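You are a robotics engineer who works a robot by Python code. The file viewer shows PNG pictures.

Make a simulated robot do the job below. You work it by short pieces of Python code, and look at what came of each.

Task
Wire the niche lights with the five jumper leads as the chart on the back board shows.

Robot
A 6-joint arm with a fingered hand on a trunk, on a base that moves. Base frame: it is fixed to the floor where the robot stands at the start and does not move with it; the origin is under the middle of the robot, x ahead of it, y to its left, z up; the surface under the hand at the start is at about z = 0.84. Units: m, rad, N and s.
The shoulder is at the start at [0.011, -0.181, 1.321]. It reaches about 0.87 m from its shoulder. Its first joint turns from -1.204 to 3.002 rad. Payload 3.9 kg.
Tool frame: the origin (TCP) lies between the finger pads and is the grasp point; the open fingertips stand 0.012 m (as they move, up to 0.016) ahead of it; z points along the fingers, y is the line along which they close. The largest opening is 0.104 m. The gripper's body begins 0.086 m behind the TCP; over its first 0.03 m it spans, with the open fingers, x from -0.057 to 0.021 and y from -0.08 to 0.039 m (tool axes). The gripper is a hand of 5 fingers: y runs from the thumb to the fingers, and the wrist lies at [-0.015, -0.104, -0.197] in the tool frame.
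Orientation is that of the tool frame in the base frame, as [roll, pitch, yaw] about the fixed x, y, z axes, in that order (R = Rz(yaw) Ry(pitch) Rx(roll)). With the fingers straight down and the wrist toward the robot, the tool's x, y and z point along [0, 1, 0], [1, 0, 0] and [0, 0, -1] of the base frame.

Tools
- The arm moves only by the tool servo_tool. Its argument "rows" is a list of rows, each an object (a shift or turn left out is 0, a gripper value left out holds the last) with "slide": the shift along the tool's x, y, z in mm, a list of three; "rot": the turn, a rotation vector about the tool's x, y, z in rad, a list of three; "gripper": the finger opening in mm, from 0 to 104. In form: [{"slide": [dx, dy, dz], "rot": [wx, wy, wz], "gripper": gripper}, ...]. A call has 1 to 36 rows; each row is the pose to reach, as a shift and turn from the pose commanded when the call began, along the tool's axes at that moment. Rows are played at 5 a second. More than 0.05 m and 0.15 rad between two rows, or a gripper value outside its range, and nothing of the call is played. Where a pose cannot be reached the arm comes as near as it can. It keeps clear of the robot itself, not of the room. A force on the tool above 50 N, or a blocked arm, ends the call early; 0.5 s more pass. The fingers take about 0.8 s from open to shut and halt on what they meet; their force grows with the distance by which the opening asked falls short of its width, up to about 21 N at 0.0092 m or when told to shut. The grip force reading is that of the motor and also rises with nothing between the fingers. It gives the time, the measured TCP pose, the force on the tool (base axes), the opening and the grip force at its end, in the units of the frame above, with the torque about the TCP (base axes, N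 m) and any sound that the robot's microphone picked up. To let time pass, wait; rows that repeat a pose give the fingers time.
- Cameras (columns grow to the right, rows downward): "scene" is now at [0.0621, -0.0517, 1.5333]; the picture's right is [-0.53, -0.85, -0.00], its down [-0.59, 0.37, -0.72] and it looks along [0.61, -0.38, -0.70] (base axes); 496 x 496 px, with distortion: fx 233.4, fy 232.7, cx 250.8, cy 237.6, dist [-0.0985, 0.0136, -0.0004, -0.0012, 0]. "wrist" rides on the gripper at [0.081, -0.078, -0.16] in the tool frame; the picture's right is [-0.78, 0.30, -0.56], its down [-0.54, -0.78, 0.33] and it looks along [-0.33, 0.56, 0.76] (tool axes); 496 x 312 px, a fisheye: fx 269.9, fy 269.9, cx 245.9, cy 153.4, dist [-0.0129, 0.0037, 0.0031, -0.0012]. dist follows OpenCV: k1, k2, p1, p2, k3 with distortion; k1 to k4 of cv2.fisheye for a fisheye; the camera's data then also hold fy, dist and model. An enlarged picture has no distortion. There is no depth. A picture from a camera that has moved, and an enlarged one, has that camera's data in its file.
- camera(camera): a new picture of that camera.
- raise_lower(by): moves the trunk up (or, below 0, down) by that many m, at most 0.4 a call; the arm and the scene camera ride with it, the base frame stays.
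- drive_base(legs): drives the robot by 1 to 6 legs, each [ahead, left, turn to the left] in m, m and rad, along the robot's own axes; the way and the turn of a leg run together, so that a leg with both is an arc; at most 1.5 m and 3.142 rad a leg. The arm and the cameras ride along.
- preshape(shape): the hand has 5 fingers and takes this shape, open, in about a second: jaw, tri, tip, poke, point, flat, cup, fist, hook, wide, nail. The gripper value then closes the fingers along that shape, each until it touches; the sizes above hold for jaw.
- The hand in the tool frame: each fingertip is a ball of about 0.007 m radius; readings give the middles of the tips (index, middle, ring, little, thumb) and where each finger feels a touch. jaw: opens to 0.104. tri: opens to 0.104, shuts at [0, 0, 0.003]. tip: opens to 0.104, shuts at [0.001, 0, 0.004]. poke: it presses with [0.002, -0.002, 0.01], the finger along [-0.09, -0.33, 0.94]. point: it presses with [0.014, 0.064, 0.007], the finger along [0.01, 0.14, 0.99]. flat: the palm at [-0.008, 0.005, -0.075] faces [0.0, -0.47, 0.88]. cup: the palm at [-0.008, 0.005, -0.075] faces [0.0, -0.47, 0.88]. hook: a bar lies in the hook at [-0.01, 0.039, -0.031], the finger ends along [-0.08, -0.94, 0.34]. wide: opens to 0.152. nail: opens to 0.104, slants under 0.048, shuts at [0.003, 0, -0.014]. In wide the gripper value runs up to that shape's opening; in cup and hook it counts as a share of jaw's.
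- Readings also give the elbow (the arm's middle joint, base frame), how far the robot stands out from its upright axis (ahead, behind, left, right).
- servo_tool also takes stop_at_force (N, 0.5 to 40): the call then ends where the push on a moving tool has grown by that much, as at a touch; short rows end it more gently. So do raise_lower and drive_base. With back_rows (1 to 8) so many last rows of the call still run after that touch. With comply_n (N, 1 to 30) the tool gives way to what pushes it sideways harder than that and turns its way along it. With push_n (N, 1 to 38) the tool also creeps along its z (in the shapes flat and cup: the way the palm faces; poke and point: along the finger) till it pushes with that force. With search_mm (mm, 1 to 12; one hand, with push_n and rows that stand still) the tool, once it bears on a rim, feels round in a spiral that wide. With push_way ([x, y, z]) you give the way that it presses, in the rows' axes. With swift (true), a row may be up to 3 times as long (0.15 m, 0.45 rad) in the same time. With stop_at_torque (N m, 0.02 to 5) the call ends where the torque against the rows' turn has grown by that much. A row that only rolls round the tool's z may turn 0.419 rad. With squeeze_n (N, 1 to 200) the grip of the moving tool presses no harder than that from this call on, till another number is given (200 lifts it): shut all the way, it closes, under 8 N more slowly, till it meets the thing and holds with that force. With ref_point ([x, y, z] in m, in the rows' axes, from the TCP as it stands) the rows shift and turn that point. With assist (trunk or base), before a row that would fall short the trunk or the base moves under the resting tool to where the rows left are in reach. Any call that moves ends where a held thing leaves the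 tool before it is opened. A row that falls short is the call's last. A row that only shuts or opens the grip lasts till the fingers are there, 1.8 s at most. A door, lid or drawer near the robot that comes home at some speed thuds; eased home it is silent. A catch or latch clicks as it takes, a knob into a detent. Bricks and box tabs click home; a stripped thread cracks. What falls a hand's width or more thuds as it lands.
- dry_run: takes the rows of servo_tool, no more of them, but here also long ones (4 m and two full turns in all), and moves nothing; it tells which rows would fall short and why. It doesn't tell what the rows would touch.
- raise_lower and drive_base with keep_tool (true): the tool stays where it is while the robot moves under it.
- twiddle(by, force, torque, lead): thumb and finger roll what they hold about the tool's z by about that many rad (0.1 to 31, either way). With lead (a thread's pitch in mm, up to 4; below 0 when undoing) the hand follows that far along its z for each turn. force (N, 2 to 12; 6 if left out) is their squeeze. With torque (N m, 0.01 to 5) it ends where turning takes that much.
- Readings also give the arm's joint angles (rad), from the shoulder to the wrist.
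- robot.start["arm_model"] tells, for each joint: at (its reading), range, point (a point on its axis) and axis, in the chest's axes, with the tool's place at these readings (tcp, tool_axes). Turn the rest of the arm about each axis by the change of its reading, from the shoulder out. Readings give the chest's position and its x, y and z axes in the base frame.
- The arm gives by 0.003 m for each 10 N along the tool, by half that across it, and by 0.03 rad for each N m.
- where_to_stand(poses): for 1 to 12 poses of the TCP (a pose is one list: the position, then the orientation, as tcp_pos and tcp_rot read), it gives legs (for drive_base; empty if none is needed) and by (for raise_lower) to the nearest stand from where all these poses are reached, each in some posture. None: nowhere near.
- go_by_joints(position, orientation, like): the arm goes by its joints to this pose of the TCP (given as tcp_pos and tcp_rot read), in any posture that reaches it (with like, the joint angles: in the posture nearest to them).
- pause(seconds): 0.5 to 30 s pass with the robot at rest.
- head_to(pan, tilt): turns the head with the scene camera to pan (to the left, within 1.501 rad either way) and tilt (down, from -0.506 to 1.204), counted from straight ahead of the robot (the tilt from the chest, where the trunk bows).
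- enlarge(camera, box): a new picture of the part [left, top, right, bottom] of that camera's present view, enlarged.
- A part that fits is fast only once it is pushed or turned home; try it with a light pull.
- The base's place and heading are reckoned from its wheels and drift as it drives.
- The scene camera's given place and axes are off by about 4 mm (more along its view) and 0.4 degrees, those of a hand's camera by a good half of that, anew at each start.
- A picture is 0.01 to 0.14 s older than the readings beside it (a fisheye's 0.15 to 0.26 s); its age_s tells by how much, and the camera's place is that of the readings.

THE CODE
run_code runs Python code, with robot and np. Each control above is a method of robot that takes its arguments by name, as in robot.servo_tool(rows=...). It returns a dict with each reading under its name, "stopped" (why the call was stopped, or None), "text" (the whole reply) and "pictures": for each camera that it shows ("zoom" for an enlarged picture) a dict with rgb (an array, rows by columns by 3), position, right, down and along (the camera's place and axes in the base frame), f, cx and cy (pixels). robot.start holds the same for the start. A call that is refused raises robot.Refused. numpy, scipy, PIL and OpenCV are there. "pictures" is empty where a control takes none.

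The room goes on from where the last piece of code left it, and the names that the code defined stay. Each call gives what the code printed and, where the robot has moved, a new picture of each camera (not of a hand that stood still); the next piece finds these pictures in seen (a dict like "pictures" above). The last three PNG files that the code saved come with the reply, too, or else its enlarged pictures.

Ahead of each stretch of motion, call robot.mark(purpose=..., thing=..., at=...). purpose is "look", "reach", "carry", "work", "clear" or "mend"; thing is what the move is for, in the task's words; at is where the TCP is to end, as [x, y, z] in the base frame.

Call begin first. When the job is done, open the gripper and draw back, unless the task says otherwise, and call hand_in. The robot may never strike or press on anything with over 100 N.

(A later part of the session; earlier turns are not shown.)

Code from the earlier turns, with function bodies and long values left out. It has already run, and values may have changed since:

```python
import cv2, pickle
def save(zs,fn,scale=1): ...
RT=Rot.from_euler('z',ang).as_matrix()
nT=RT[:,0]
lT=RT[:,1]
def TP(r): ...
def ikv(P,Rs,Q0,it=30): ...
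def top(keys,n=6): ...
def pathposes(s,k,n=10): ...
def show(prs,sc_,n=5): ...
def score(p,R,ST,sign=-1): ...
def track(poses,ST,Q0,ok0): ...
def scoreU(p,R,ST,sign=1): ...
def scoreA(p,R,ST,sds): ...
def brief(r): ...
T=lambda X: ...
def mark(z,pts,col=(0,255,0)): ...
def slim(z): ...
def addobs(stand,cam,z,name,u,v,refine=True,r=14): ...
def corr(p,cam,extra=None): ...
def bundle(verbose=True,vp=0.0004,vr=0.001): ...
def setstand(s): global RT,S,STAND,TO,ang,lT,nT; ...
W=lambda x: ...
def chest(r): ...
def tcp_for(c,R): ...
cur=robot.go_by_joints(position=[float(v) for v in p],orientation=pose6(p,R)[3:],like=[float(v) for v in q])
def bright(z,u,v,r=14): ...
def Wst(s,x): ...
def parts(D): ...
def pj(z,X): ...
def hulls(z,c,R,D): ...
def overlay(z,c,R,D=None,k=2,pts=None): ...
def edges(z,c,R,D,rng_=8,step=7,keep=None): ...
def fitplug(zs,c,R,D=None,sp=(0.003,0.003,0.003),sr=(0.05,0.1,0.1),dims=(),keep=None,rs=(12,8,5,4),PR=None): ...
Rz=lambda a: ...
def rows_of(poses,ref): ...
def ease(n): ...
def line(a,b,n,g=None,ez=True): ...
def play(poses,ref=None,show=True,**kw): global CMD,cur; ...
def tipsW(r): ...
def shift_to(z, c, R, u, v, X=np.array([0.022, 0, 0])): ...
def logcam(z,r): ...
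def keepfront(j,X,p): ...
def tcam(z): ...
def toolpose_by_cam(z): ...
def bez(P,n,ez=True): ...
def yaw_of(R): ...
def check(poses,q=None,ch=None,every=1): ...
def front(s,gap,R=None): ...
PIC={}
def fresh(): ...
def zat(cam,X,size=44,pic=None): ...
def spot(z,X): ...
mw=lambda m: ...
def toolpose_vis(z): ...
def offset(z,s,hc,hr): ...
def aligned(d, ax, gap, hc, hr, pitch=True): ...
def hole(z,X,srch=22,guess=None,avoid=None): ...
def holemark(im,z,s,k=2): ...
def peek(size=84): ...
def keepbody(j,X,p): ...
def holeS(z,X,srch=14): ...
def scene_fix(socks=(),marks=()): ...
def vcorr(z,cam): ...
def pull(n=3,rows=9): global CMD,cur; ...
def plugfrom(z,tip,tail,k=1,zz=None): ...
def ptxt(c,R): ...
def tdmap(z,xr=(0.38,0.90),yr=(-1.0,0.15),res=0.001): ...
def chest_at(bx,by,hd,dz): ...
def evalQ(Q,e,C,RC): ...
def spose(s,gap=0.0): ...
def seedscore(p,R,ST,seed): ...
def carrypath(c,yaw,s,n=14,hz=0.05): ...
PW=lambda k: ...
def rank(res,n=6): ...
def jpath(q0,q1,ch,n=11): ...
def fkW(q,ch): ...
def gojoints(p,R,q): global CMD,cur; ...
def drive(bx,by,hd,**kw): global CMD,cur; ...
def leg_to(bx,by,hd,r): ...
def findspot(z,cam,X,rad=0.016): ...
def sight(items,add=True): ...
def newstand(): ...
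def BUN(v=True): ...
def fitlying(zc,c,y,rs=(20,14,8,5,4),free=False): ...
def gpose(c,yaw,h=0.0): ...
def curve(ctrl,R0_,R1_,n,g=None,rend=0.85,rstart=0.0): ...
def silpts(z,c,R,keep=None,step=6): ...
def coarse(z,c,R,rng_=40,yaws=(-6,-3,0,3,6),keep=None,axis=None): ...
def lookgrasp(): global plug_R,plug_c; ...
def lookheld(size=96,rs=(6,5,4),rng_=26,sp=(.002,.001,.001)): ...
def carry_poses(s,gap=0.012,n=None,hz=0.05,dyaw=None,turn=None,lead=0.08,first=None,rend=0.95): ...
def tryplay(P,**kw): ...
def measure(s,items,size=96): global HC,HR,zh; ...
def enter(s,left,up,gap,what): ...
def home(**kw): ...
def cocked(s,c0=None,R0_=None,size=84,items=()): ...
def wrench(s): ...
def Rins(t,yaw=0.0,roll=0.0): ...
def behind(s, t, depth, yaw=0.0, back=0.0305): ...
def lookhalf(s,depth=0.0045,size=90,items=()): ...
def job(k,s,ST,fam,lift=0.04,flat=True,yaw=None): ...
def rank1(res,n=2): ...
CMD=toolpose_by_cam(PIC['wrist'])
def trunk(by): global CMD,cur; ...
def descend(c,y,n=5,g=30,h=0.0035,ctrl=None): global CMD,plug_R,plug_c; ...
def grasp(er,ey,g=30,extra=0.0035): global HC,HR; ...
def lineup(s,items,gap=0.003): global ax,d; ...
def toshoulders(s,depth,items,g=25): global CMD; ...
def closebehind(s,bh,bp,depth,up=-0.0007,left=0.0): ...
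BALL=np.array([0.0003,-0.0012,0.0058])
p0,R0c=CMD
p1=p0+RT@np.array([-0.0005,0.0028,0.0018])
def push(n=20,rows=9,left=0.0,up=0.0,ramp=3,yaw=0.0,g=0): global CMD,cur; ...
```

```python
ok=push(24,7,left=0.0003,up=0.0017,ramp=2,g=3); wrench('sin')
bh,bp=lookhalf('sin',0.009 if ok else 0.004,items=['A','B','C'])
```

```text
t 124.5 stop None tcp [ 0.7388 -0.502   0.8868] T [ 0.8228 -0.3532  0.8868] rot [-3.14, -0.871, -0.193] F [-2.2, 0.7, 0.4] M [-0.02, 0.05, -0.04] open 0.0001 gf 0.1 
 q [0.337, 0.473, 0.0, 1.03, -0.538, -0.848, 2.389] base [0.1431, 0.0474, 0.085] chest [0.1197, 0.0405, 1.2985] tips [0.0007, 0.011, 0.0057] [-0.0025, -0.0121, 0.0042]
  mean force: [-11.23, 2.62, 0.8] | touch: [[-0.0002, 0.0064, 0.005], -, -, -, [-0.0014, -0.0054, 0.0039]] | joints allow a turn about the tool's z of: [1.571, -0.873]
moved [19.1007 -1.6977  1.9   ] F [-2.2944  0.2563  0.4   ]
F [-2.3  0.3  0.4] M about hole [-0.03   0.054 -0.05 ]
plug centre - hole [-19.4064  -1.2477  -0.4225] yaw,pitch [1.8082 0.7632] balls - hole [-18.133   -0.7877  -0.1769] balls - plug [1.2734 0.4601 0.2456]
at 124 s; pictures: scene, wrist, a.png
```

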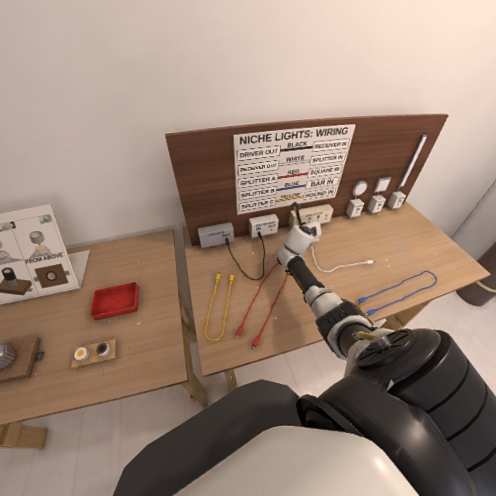

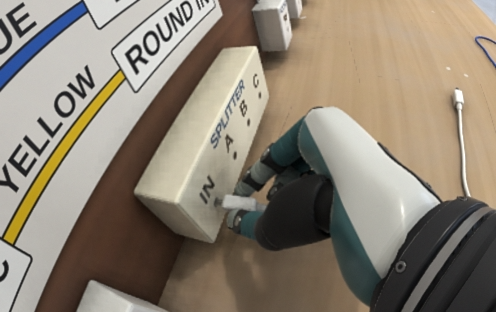

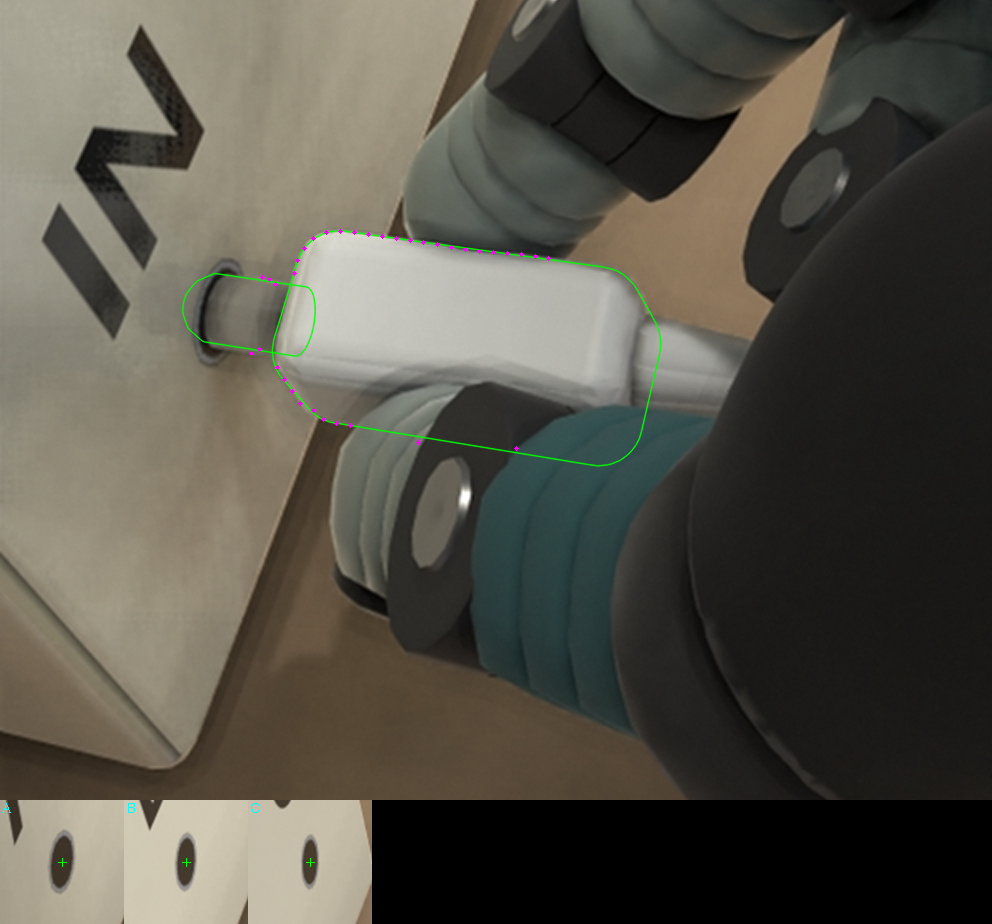

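```python
robot.mark(purpose='mend',thing='white lead plug half in SPLITTER IN',at=[float(v) for v in CMD[0]-0.005*nT])
p0,R0c=CMD; Rn=Rz(-0.05)@R0c; bl=p0+R0c@BALL; p1=bl+RT@np.array([-0.0055,-0.0003,-0.0003])-Rn@BALL
play([(p0,R0c,18),(p1,Rn,18),(p1,Rn,18),(p1,Rn,0),(p1,Rn,0)]); wrench('sin')
bh,bp=lookhalf('sin',0.003,items=['A','B','C'])
```

```text
t 128.2 stop None tcp [ 0.7332 -0.5003  0.8875] T [ 0.8168 -0.3527  0.8875] rot [-3.141, -0.879, -0.246] F [1.4, -0.7, 0.8] M [0.05, -0.02, 0.04] open 0.0055 gf 20.6 
 q [0.333, 0.461, 0.0, 1.035, -0.574, -0.89, 2.44] base [0.1428, 0.0475, 0.085] chest [0.1181, 0.0413, 1.2981] tips [0.0006, 0.0093, 0.004] [0.0002, -0.0114, 0.0022]
  mean force: [0.42, -0.02, -0.09] | touch: [[0.0006, 0.0043, 0.0042], -, -, -, [-0.0003, -0.0067, 0.0034]] | joints allow a turn about the tool's z of: [1.396, -1.047]
  err mm [-0.2687  0.6411  1.    ] mrad [-1.0238 -7.9601 -3.7675]
F [ 1.5 -0.4  0.8] M about hole [0.052 0.015 0.054]
plug centre - hole [-19.5197  -0.2701  -0.1774] yaw,pitch [-0.7075 -0.7411] balls - hole [-23.6684  -0.4835   0.498 ] balls - plug [-4.1487 -0.2134  0.6754]
at 128 s; pictures: scene, wrist, a.png
```

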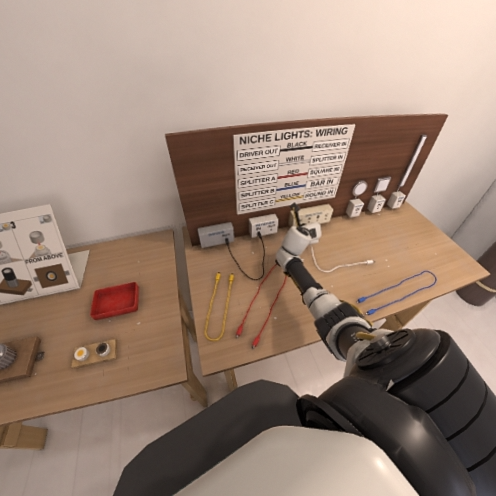

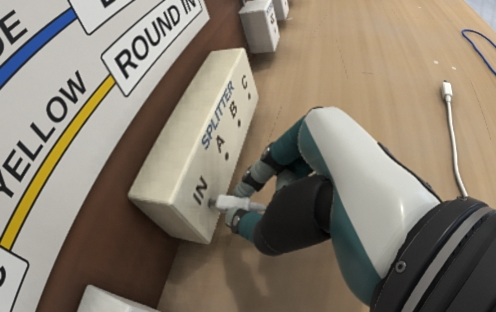

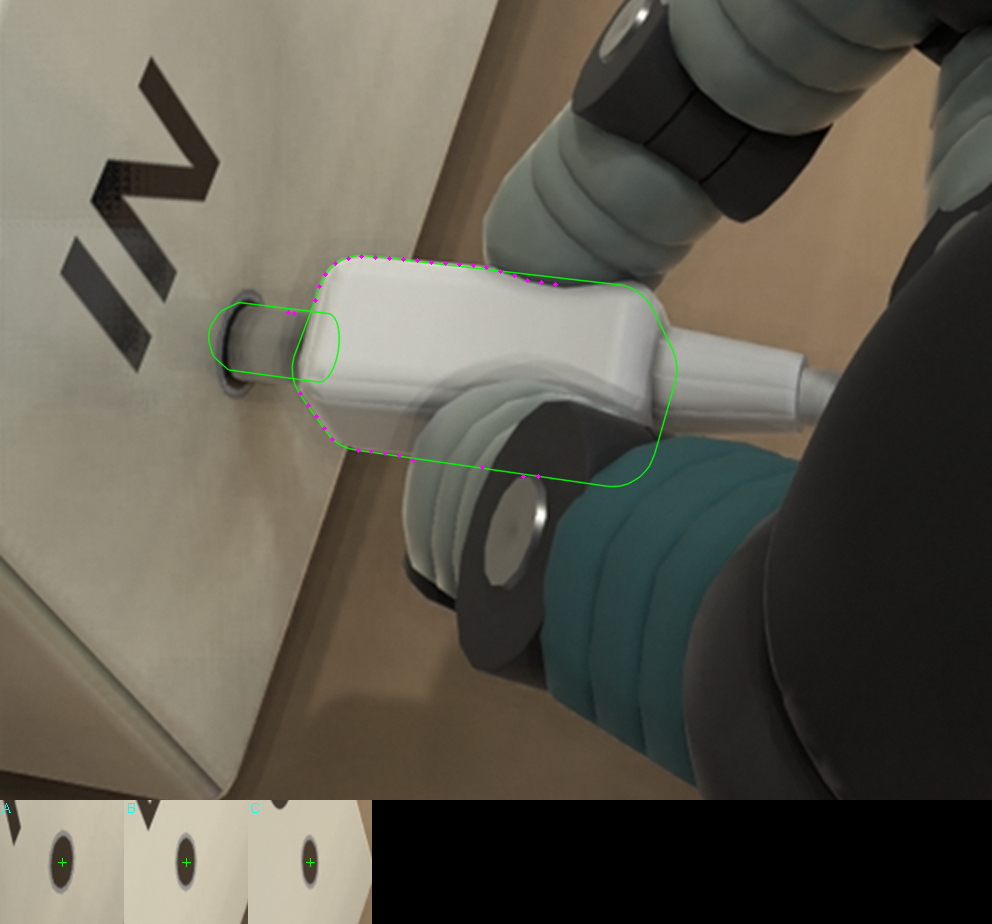

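```python
robot.mark(purpose='work',thing='white lead plug into SPLITTER IN',at=[float(v) for v in CMD[0]+0.007*nT])
ok=push(23,6,left=0.0004,up=0.0,ramp=3); wrench('sin')
bh,bp=lookhalf('sin',0.009 if ok else 0.004,items=['A','B','C'])
```

```text
t 129.8 stop None tcp [ 0.7384 -0.5044  0.8875] T [ 0.8227 -0.3558  0.8875] rot [3.137, -0.871, -0.248] F [-17.4, 4.9, 3.7] M [0.05, 0.02, -0.05] open 0.0058 gf 21.5 
 q [0.389, 0.454, 0.0, 0.96, -0.585, -0.873, 2.431] base [0.1427, 0.0475, 0.085] chest [0.1138, 0.0427, 1.2983] tips [0.0006, 0.0093, 0.004] [-0.0057, -0.01, 0.0012]
  mean force: [-17.83, 4.2, 2.65] | touch: [[-0.0004, 0.0063, 0.0048], -, -, -, [-0.0048, -0.0055, 0.0022]] | joints allow a turn about the tool's z of: [1.571, -0.873]
moved [ 5.9004 -3.0059  0.    ] F [-18.0218   1.4087   3.7   ]
F [-18.    1.4   3.7] M about hole [ 0.028  0.104 -0.16 ]
plug centre - hole [-19.0341  -2.       0.1729] yaw,pitch [-1.0028 -0.982 ] balls - hole [-17.2983  -2.8809   1.5821] balls - plug [ 1.7358 -0.8808  1.4091]
at 130 s; pictures: scene, wrist, a.png
```

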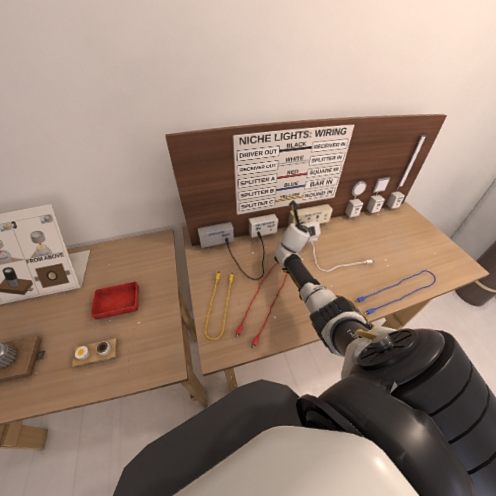

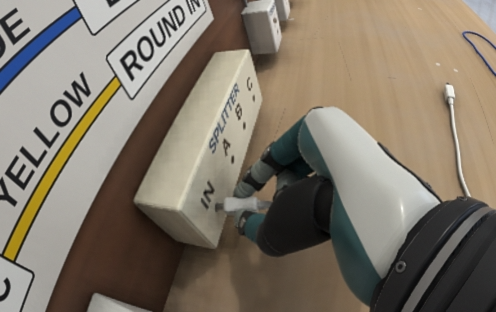

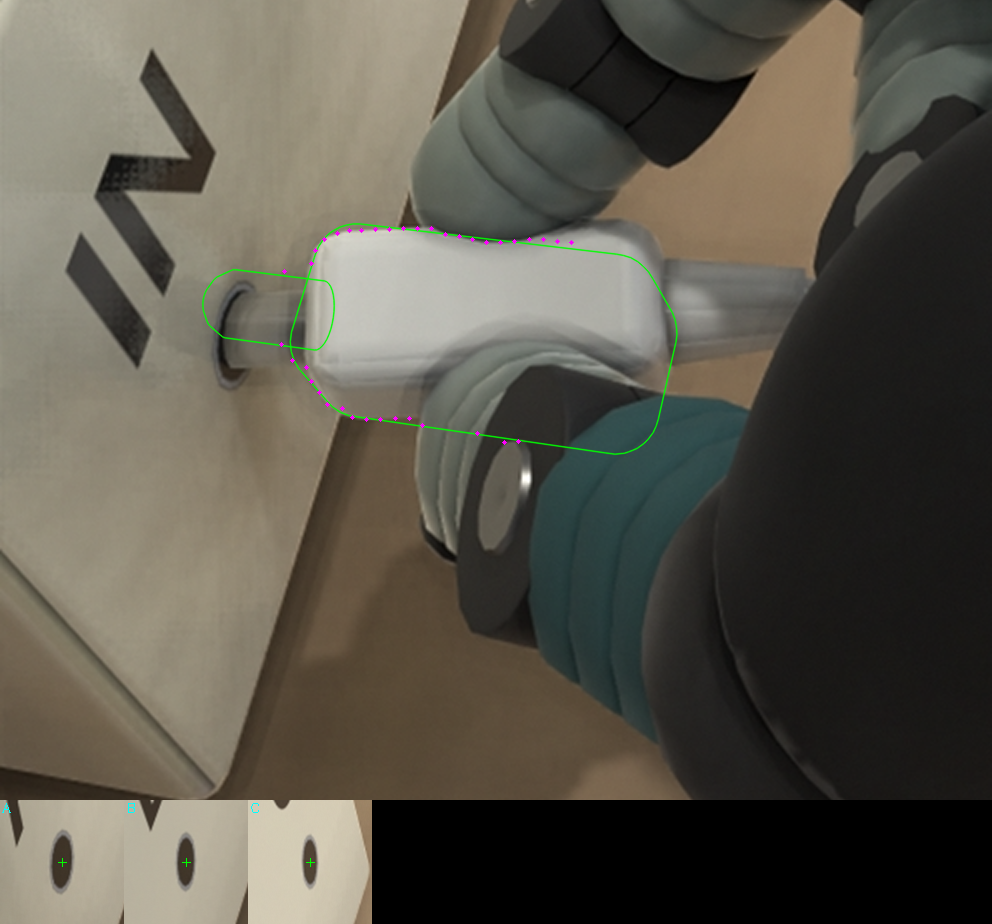

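```python
robot.mark(purpose='mend',thing='white lead plug half in SPLITTER IN',at=[float(v) for v in CMD[0]-0.022*nT])
push(1.5,7,left=0.0)
fresh(); p0,R0c=toolpose_by_cam(PIC['wrist']); CMD=(p0,R0c)
tg=behind('sin',np.radians(50),0.003,back=0.0335); tg=(tg[0]+[0,0,-0.0015]-0.002*lT,tg[1])
P=[(p0,R0c,22)]+line(CMD,tg,4,22)
def lookhalf(s,depth=0.0045,size=90,items=(),yaws=(-9,-6,-3,0,3,6,9)):
    global PH
    fresh(); z=zat('wrist',S[s]-0.024*nT,size)
    if items: strip=sight([('wrist',n) for n in items]); BUN(False); zc=vcorr(z,'wrist'); p,R=toolpose_vis(z)
    else: zc=corr(z,'wrist'); p,R=toolpose_by_cam(z)
    kf=lambda j,X,p_:(j==1 and X[0]<0.0175) or (j==0 and X[0]>-0.009)
    c,Rr=coarse(zc,S[s]-(0.022-depth)*nT,RT,44,yaws,kf)
    c,Rr,_,pts=fitplug(zc,c,Rr,sp=(.002,.002,.0012),sr=(0.15,0.06,.08),rs=(6,5,4),keep=kf)
    ax=RT.T@Rr[:,0]; b=p+R@BALL; rel=c-0.019*Rr[:,0]
    tw=tipsW(cur).mean(0)-S[s]-[0,0,0.003]
    print('plug centre - hole',RT.T@(c-S[s])*1000,'yaw,pitch',np.degrees([np.arctan2(ax[1],ax[0]),np.arcsin(ax[2])]),'\n relief - hole',RT.T@(rel-S[s])*1000,'balls - hole',RT.T@(b-S[s])*1000,'by reading',RT.T@tw*1000)
    im=overlay(zc,c,Rr,pts=pts[0])
    X=S[s]-np.array([0,0.05])[:,None]*nT; cv2.polylines(im,[np.round(((pj(zc,X)+0.5)*2-0.5)*16).astype(np.int32)],False,(255,255,0),1,cv2.LINE_AA,4)
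    if items: im=np.vstack([im[100:900],np.pad(strip,((0,0),(0,992-strip.shape[1]),(0,0)))])
    save(im,'a.png'); return RT.T@(b-S[s]),RT.T@(rel-S[s])
if tryplay(P): bh,rl=lookhalf('sin',0.003,items=['A','B','C'])
```

```text
t 131.7 stop None tcp [ 0.7357 -0.5023  0.8884] T [ 0.8197 -0.3542  0.8884] rot [3.141, -0.879, -0.248] F [-2.2, -0.4, 1.7] M [0.0, -0.02, -0.05] open 0.0056 gf 20.7 
 q [0.358, 0.457, 0.0, 1.005, -0.579, -0.885, 2.438] base [0.1428, 0.0475, 0.085] chest [0.1171, 0.041, 1.298] tips [0.0006, 0.0093, 0.004] [-0.0057, -0.0107, 0.0011]
  mean force: [-6.69, 0.25, 2.22] | touch: [[0.0006, 0.0061, 0.0037], -, -, -, [-0.005, -0.0059, 0.002]] | joints allow a turn about the tool's z of: [1.396, -0.873]
moved [-3.0579  1.5326  0.9   ] F [-2.0796 -0.8217  1.7   ]
margins [0.56, 0.56, 0.58, 0.59, 0.59] end q [ 0.26  0.5   0.    1.11 -0.51 -0.87  2.41] step 0.006 0.016
t 133.8 stop None tcp [ 0.7195 -0.4972  0.8868] T [ 0.8028 -0.3524  0.8868] rot [-3.141, -0.875, -0.199] F [0.1, 0.4, -0.1] M [-0.03, 0.01, 0.0] open 0.0228 gf 0.0 
 q [0.257, 0.489, 0.0, 1.133, -0.513, -0.888, 2.403] base [0.1428, 0.0475, 0.085] chest [0.1173, 0.042, 1.298] tips [0.0003, 0.0184, 0.0041] [0.0003, -0.019, 0.0025]
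  joints allow a turn about the tool's z of: [1.396, -0.873]
  err mm [2.4273 2.3524 2.1056] mrad [ 0.3774 -2.3359 -2.1087]
plug centre - hole [-20.1466  -0.7534  -0.4754] yaw,pitch [3.3675 3.5824] 
 relief - hole [-39.0767  -1.8673  -1.6626] balls - hole [-37.6074  -0.2915  -0.1961] by reading [-39.0418  -0.5795  -0.3848]
at 134 s; pictures: scene, wrist, a.png
```

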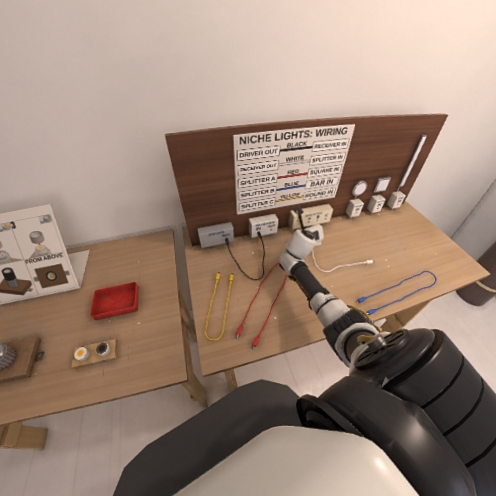

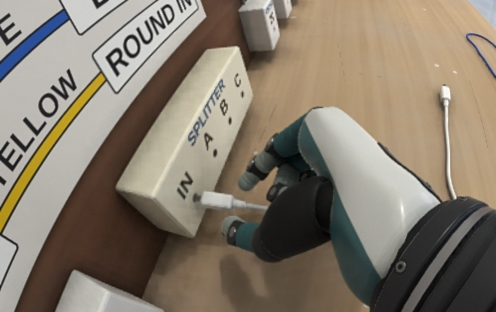

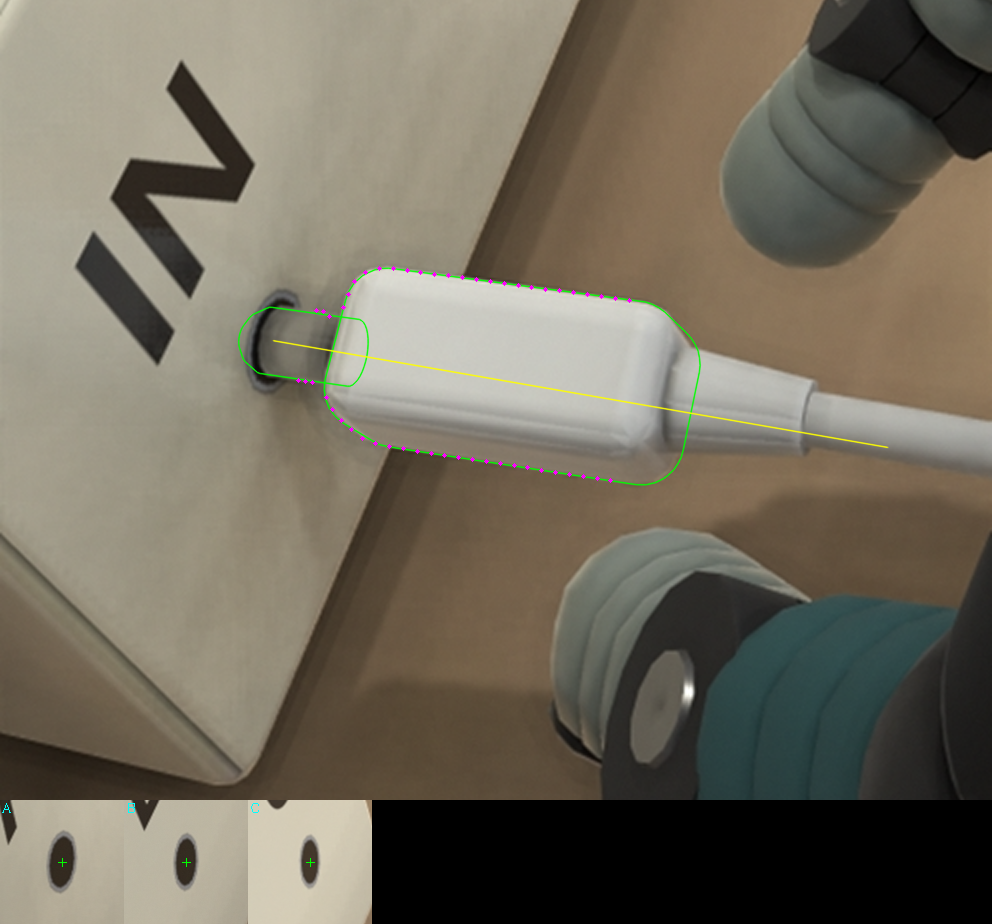

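```python
import inspect
bh,rl=lookhalf('sin',0.002)
fresh(); save([PIC['wrist']['rgb'],],'b.png',2)
```

```text
plug centre - hole [-21.4849   0.0705  -1.2891] yaw,pitch [2.9992 2.8262] 
 relief - hole [-40.4358  -0.9224  -2.2259] balls - hole [-38.6832   0.3395  -1.3659] by reading [-39.0418  -0.5795  -0.3848]
at 134 s; pictures: a.png, b.png
```

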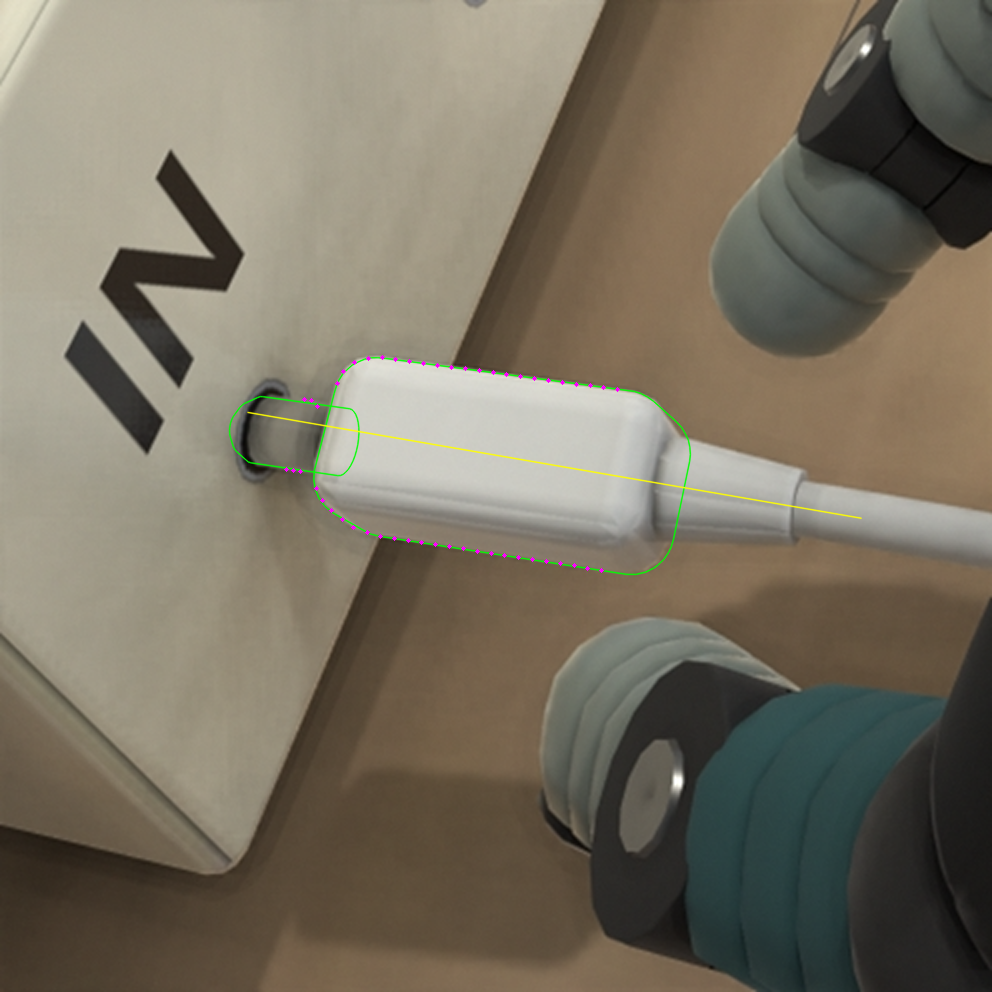

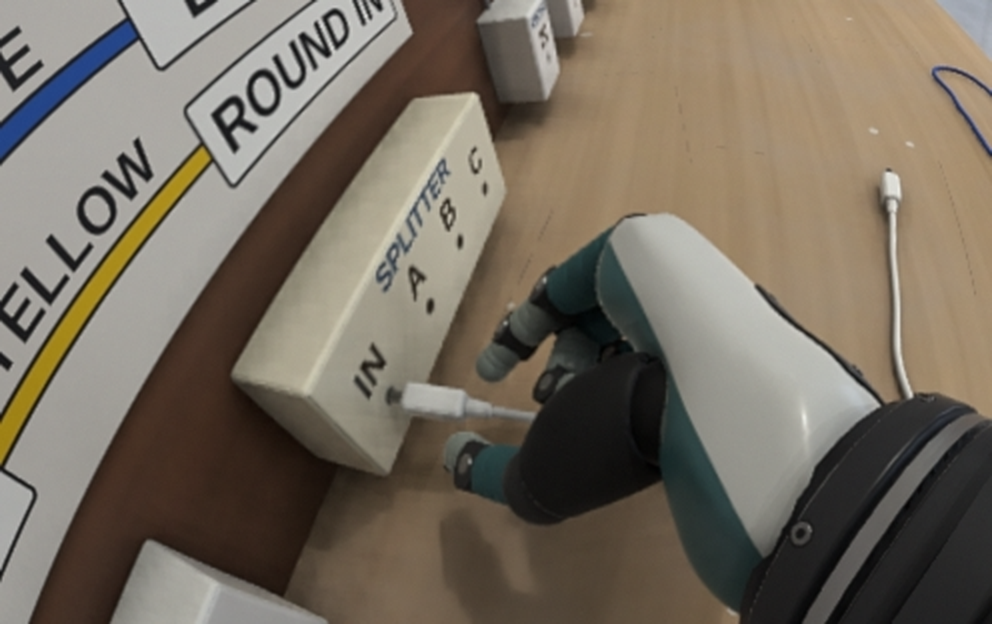

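```python
fresh(); p0,R0c=toolpose_by_cam(PIC['wrist']); CMD=(p0,R0c)
sh=-0.0015*nT-0.0025*lT+np.array([0,0,-0.0012])
robot.mark(purpose='reach',thing='white lead plug at SPLITTER IN',at=[float(v) for v in p0+sh])
P=[(p0+sh*0.6,R0c,20),(p0+sh,R0c,16),(p0+sh,R0c,10),(p0+sh,R0c,0),(p0+sh,R0c,0)]
play(P)
bh,rl=lookhalf('sin',0.0025)
print(cur['text'])
```

```text
t 136.0 stop None tcp [ 0.7164 -0.4995  0.8857] T [ 0.8001 -0.3553  0.8857] rot [-3.141, -0.875, -0.199] F [-1.0, 0.8, 1.0] M [0.0, 0.01, 0.04] open 0.007 gf 4.9 
 q [0.248, 0.494, 0.0, 1.134, -0.51, -0.885, 2.407] base [0.1428, 0.0475, 0.085] chest [0.117, 0.0422, 1.298] tips [0.0009, 0.0072, 0.0031] [0.0, -0.0078, 0.0025]
  mean force: [-0.5, 0.48, 0.51] | touch: [[-0.0008, 0.0018, 0.0048], -, -, -, [-0.0008, -0.0038, 0.0057]] | joints allow a turn about the tool's z of: [1.396, -0.873]
  err mm [ 0.4528 -0.3684  2.4606] mrad [-2.3065 -4.5582 -1.4328]
plug centre - hole [-20.3048  -1.3506  -0.3437] yaw,pitch [4.6259 2.8604] 
 relief - hole [-39.2193  -2.8811  -1.2918] balls - hole [-39.8415  -3.3143  -1.8951] by reading [-41.9212  -3.4396  -1.0492]
time_s: 136.0
tcp_pos: [0.7164, -0.4995, 0.8857]
tcp_rot: [-3.141, -0.875, -0.199]
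wrist_force: [-1.0, 0.8, 1.0]
mean force: [-0.5, 0.48, 0.51]
wrist_torque: [0.0, 0.01, 0.04]
opening: 0.007
gripper_force: 4.9
shape: tip
fingertips: [[0.0009, 0.0072, 0.0031], [-0.0089, -0.0026, -0.0505], [-0.0258, -0.0074, -0.0584], [-0.0365, -0.0082, -0.0646], [0.0, -0.0078, 0.0025]]
touch: [[-0.0008, 0.0018, 0.0048], -, -, -, [-0.0008, -0.0038, 0.0057]]
joint angles: [0.248, 0.494, 0.0, 1.134, -0.51, -0.885, 2.407]
elbow: [0.2842, -0.2794, 1.0238]
joints allow a turn about the tool's z of: [1.396, -0.873]
trunk travel left (down, up): [-0.401, 0.056]
robot x, y, heading: [0.1428, 0.0475, 0.085]
stands out: [0.541, 0.301, 0.284, 0.627]
chest position: [0.117, 0.0422, 1.298]
chest axes: [[0.9963, 0.0855, -0.0098], [-0.0854, 0.9963, 0.0033], [0.0101, -0.0025, 0.9999]]
head pan, tilt: [-0.564, 0.768]
at 136 s; pictures: scene, wrist, a.png
```

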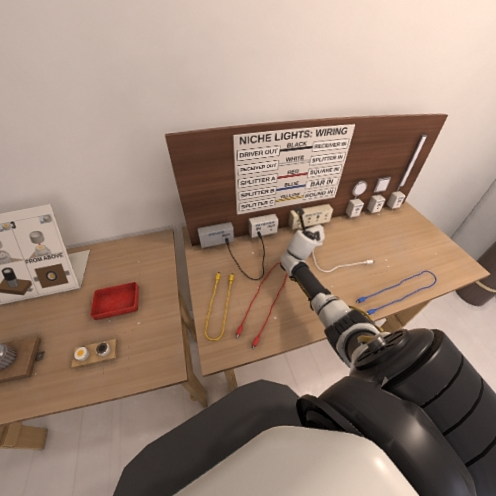

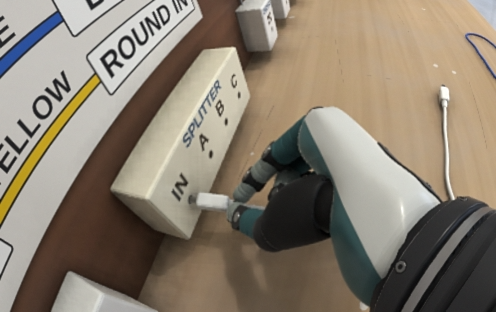

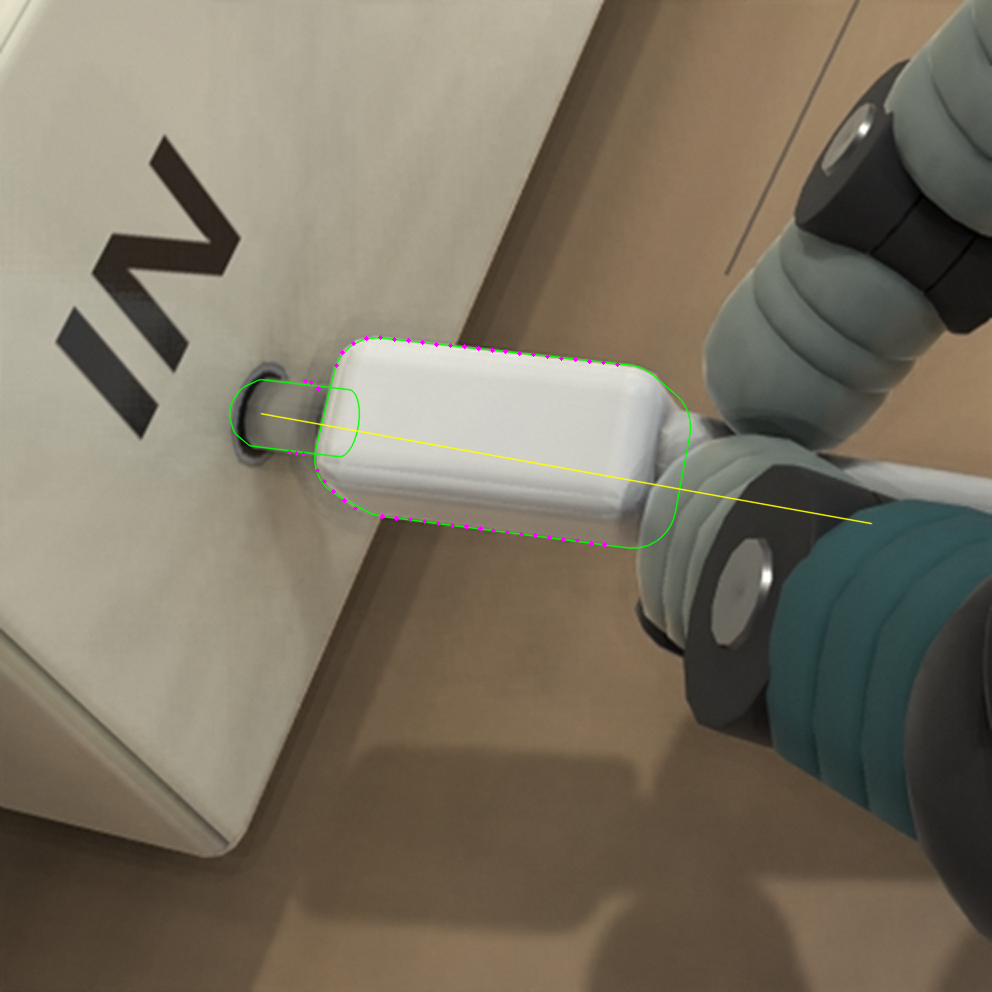

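```python
fresh(); CMD=toolpose_by_cam(PIC['wrist'])
robot.mark(purpose='work',thing='white lead plug into SPLITTER IN',at=[float(v) for v in CMD[0]+0.009*nT+0.0035*lT])
sn=push(9,7,left=0.0038,up=0.0015,ramp=3)
print(sn); wrench('sin'); bh,rl=lookhalf('sin',0.0025)
```

```text
t 137.5 stop None tcp [ 0.7187 -0.4994  0.8867] T [ 0.8024 -0.3548  0.8867] rot [-3.141, -0.869, -0.193] F [-7.8, 1.5, -0.3] M [0.01, 0.04, -0.01] open 0.0069 gf 5.5 
 q [0.269, 0.485, 0.0, 1.114, -0.511, -0.881, 2.391] base [0.1427, 0.0475, 0.085] chest [0.1154, 0.041, 1.2994] tips [0.0024, 0.0061, 0.0017] [-0.0008, -0.006, 0.002]
  mean force: [-6.68, 0.67, 0.26] | touch: [[0.0026, 0.0054, 0.0066], -, -, -, [0.0003, -0.0031, 0.0063]] | joints allow a turn about the tool's z of: [1.396, -0.873]
moved [2.2363 0.5468 1.    ] F [-7.9428 -0.0504 -0.3   ]
False
F [-7.9 -0.1 -0.3] M about hole [ 0.003  0.025 -0.033]
plug centre - hole [-21.0879  -1.2484  -1.0326] yaw,pitch [2.1099 3.1961] 
 relief - hole [-40.0455  -1.9468  -2.0919] balls - hole [-37.3463  -1.0598  -1.3939] by reading [-40.1936  -3.2304   0.8167]
at 138 s; pictures: scene, wrist, a.png
```

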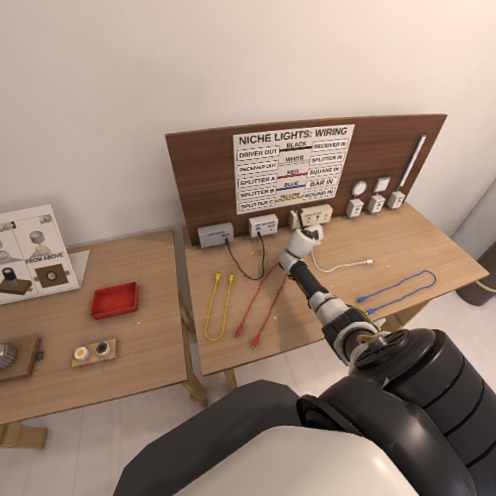

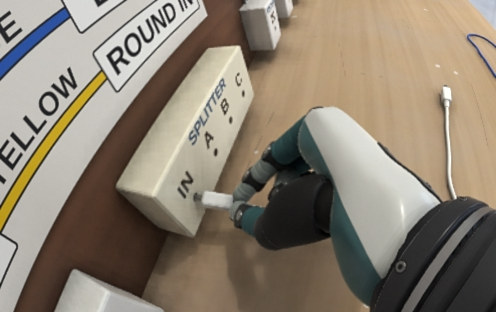

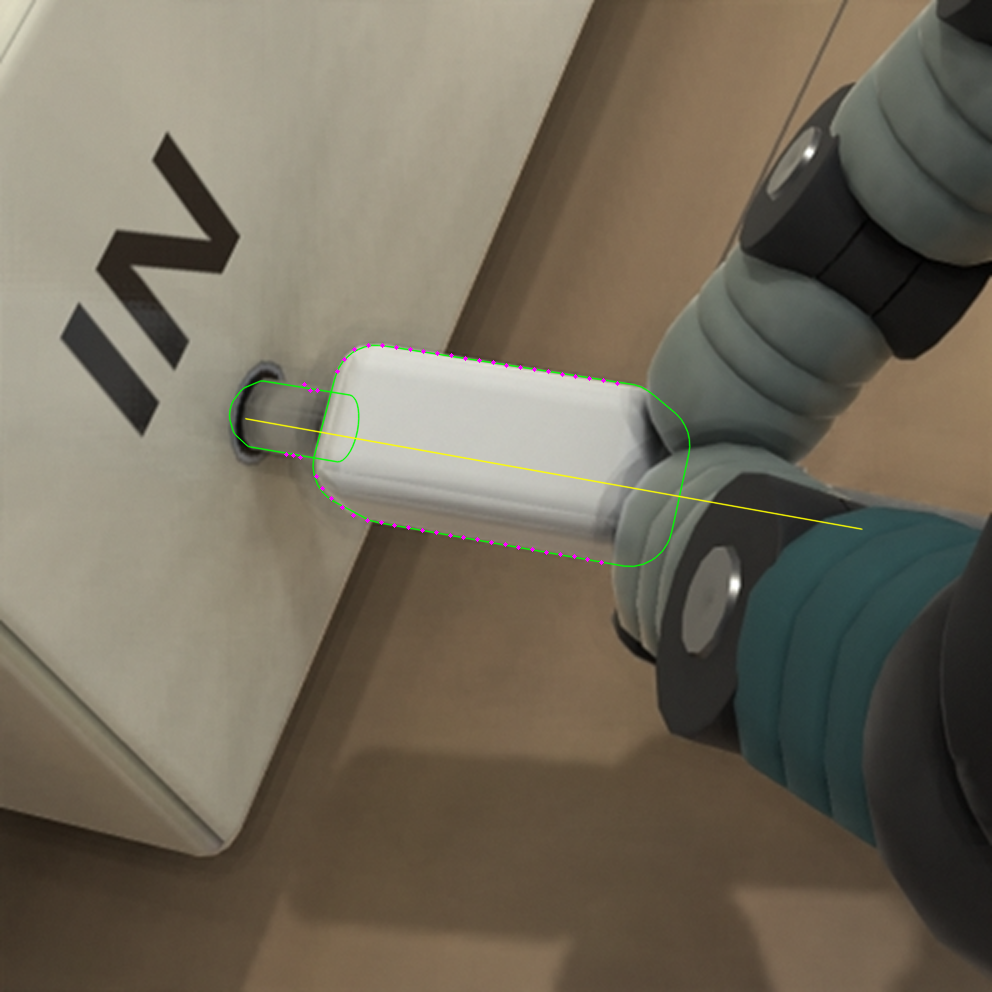

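```python
fresh(); CMD=toolpose_by_cam(PIC['wrist'])
sn=push(26,10,left=0.003,up=0.0015,ramp=4)
print(sn); wrench('sin'); bh,rl=lookhalf('sin',0.009 if sn else 0.003)
```

```text
t 139.8 stop None tcp [ 0.7218 -0.4992  0.8875] T [ 0.8054 -0.354   0.8875] rot [3.14, -0.859, -0.201] F [-26.2, 1.1, 1.5] M [0.02, 0.03, -0.15] open 0.0076 gf 4.7 
 q [0.302, 0.476, 0.0, 1.077, -0.522, -0.883, 2.381] base [0.1427, 0.0475, 0.085] chest [0.1111, 0.0425, 1.298] tips [0.0007, 0.0077, 0.0033] [-0.0032, -0.0049, 0.0007]
  mean force: [-25.61, 1.82, 1.7] | touch: [[0.0032, 0.0067, 0.0056], -, -, -, [0.0006, -0.0025, 0.0051]] | joints allow a turn about the tool's z of: [1.571, -0.873]
moved [3.0014 0.8009 0.8   ] F [-25.9112  -4.0321   1.5   ]
False
F [-25.9  -4.    1.5] M about hole [ 0.015  0.064 -0.046]
plug centre - hole [-20.1702  -0.6475  -0.9056] yaw,pitch [5.9407 2.9788] 
 relief - hole [-39.0427  -2.6114  -1.893 ] balls - hole [-34.401   -0.1028  -1.33  ] by reading [-38.432   -3.7935  -0.0513]
at 140 s; pictures: scene, wrist, a.png
```

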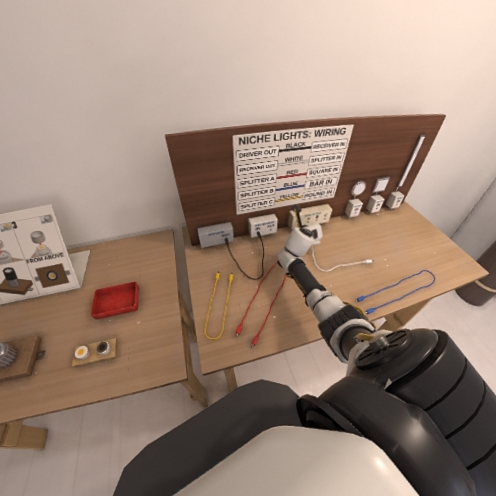

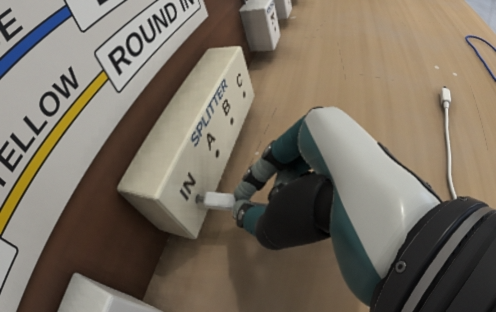

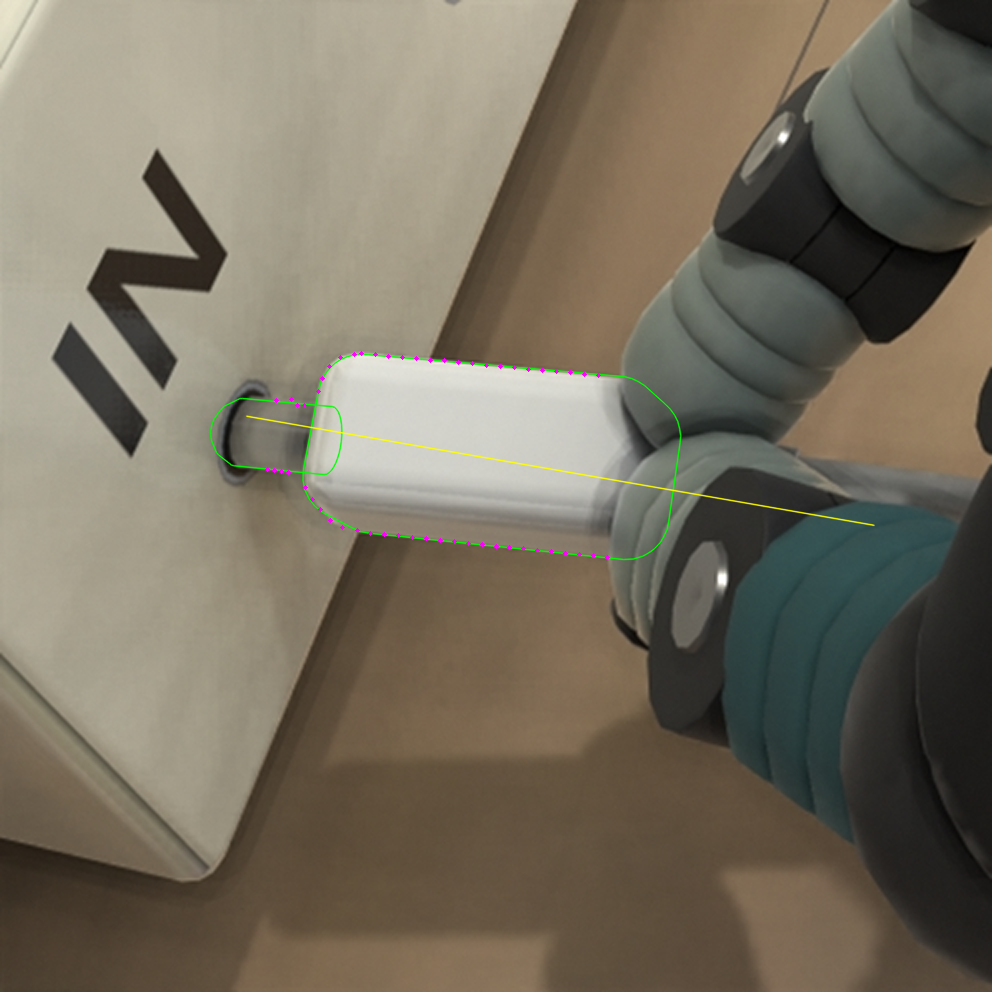

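```python
fresh(); CMD=toolpose_by_cam(PIC['wrist'])
sn=push(27,9,left=0.0045,up=0.0012,ramp=6)
print(sn); wrench('sin'); bh,rl=lookhalf('sin',0.009 if sn else 0.003)
```

```text
t 141.8 stop None tcp [ 0.7289 -0.4949  0.8909] T [ 0.8115 -0.3484  0.8909] rot [3.136, -0.865, -0.196] F [-23.7, 1.4, 4.9] M [0.02, 0.05, -0.14] open 0.0078 gf 4.8 
 q [0.319, 0.466, 0.0, 1.066, -0.534, -0.887, 2.379] base [0.1427, 0.0475, 0.085] chest [0.1115, 0.0422, 1.2987] tips [0.0007, 0.0077, 0.0033] [-0.0005, -0.0046, 0.0011]
  mean force: [-21.5, 0.87, 4.42] | touch: [[0.0032, 0.0073, 0.006], -, -, -, [-0.0013, -0.0024, 0.005]] | joints allow a turn about the tool's z of: [1.571, -0.873] | heard: snap
moved [6.1248 5.6024 3.4   ] F [-23.5178  -3.2502   4.9   ]
True
F [-23.5  -3.3   4.9] M about hole [0.041 0.116 0.049]
plug centre - hole [-13.5453  -0.5596  -0.4209] yaw,pitch [-0.715   1.2159] 
 relief - hole [-32.5396  -0.3226  -0.8241] balls - hole [-29.8755   3.6092   3.8527] by reading [-31.2637   1.6536   4.2549]
at 142 s; pictures: scene, wrist, a.png
```

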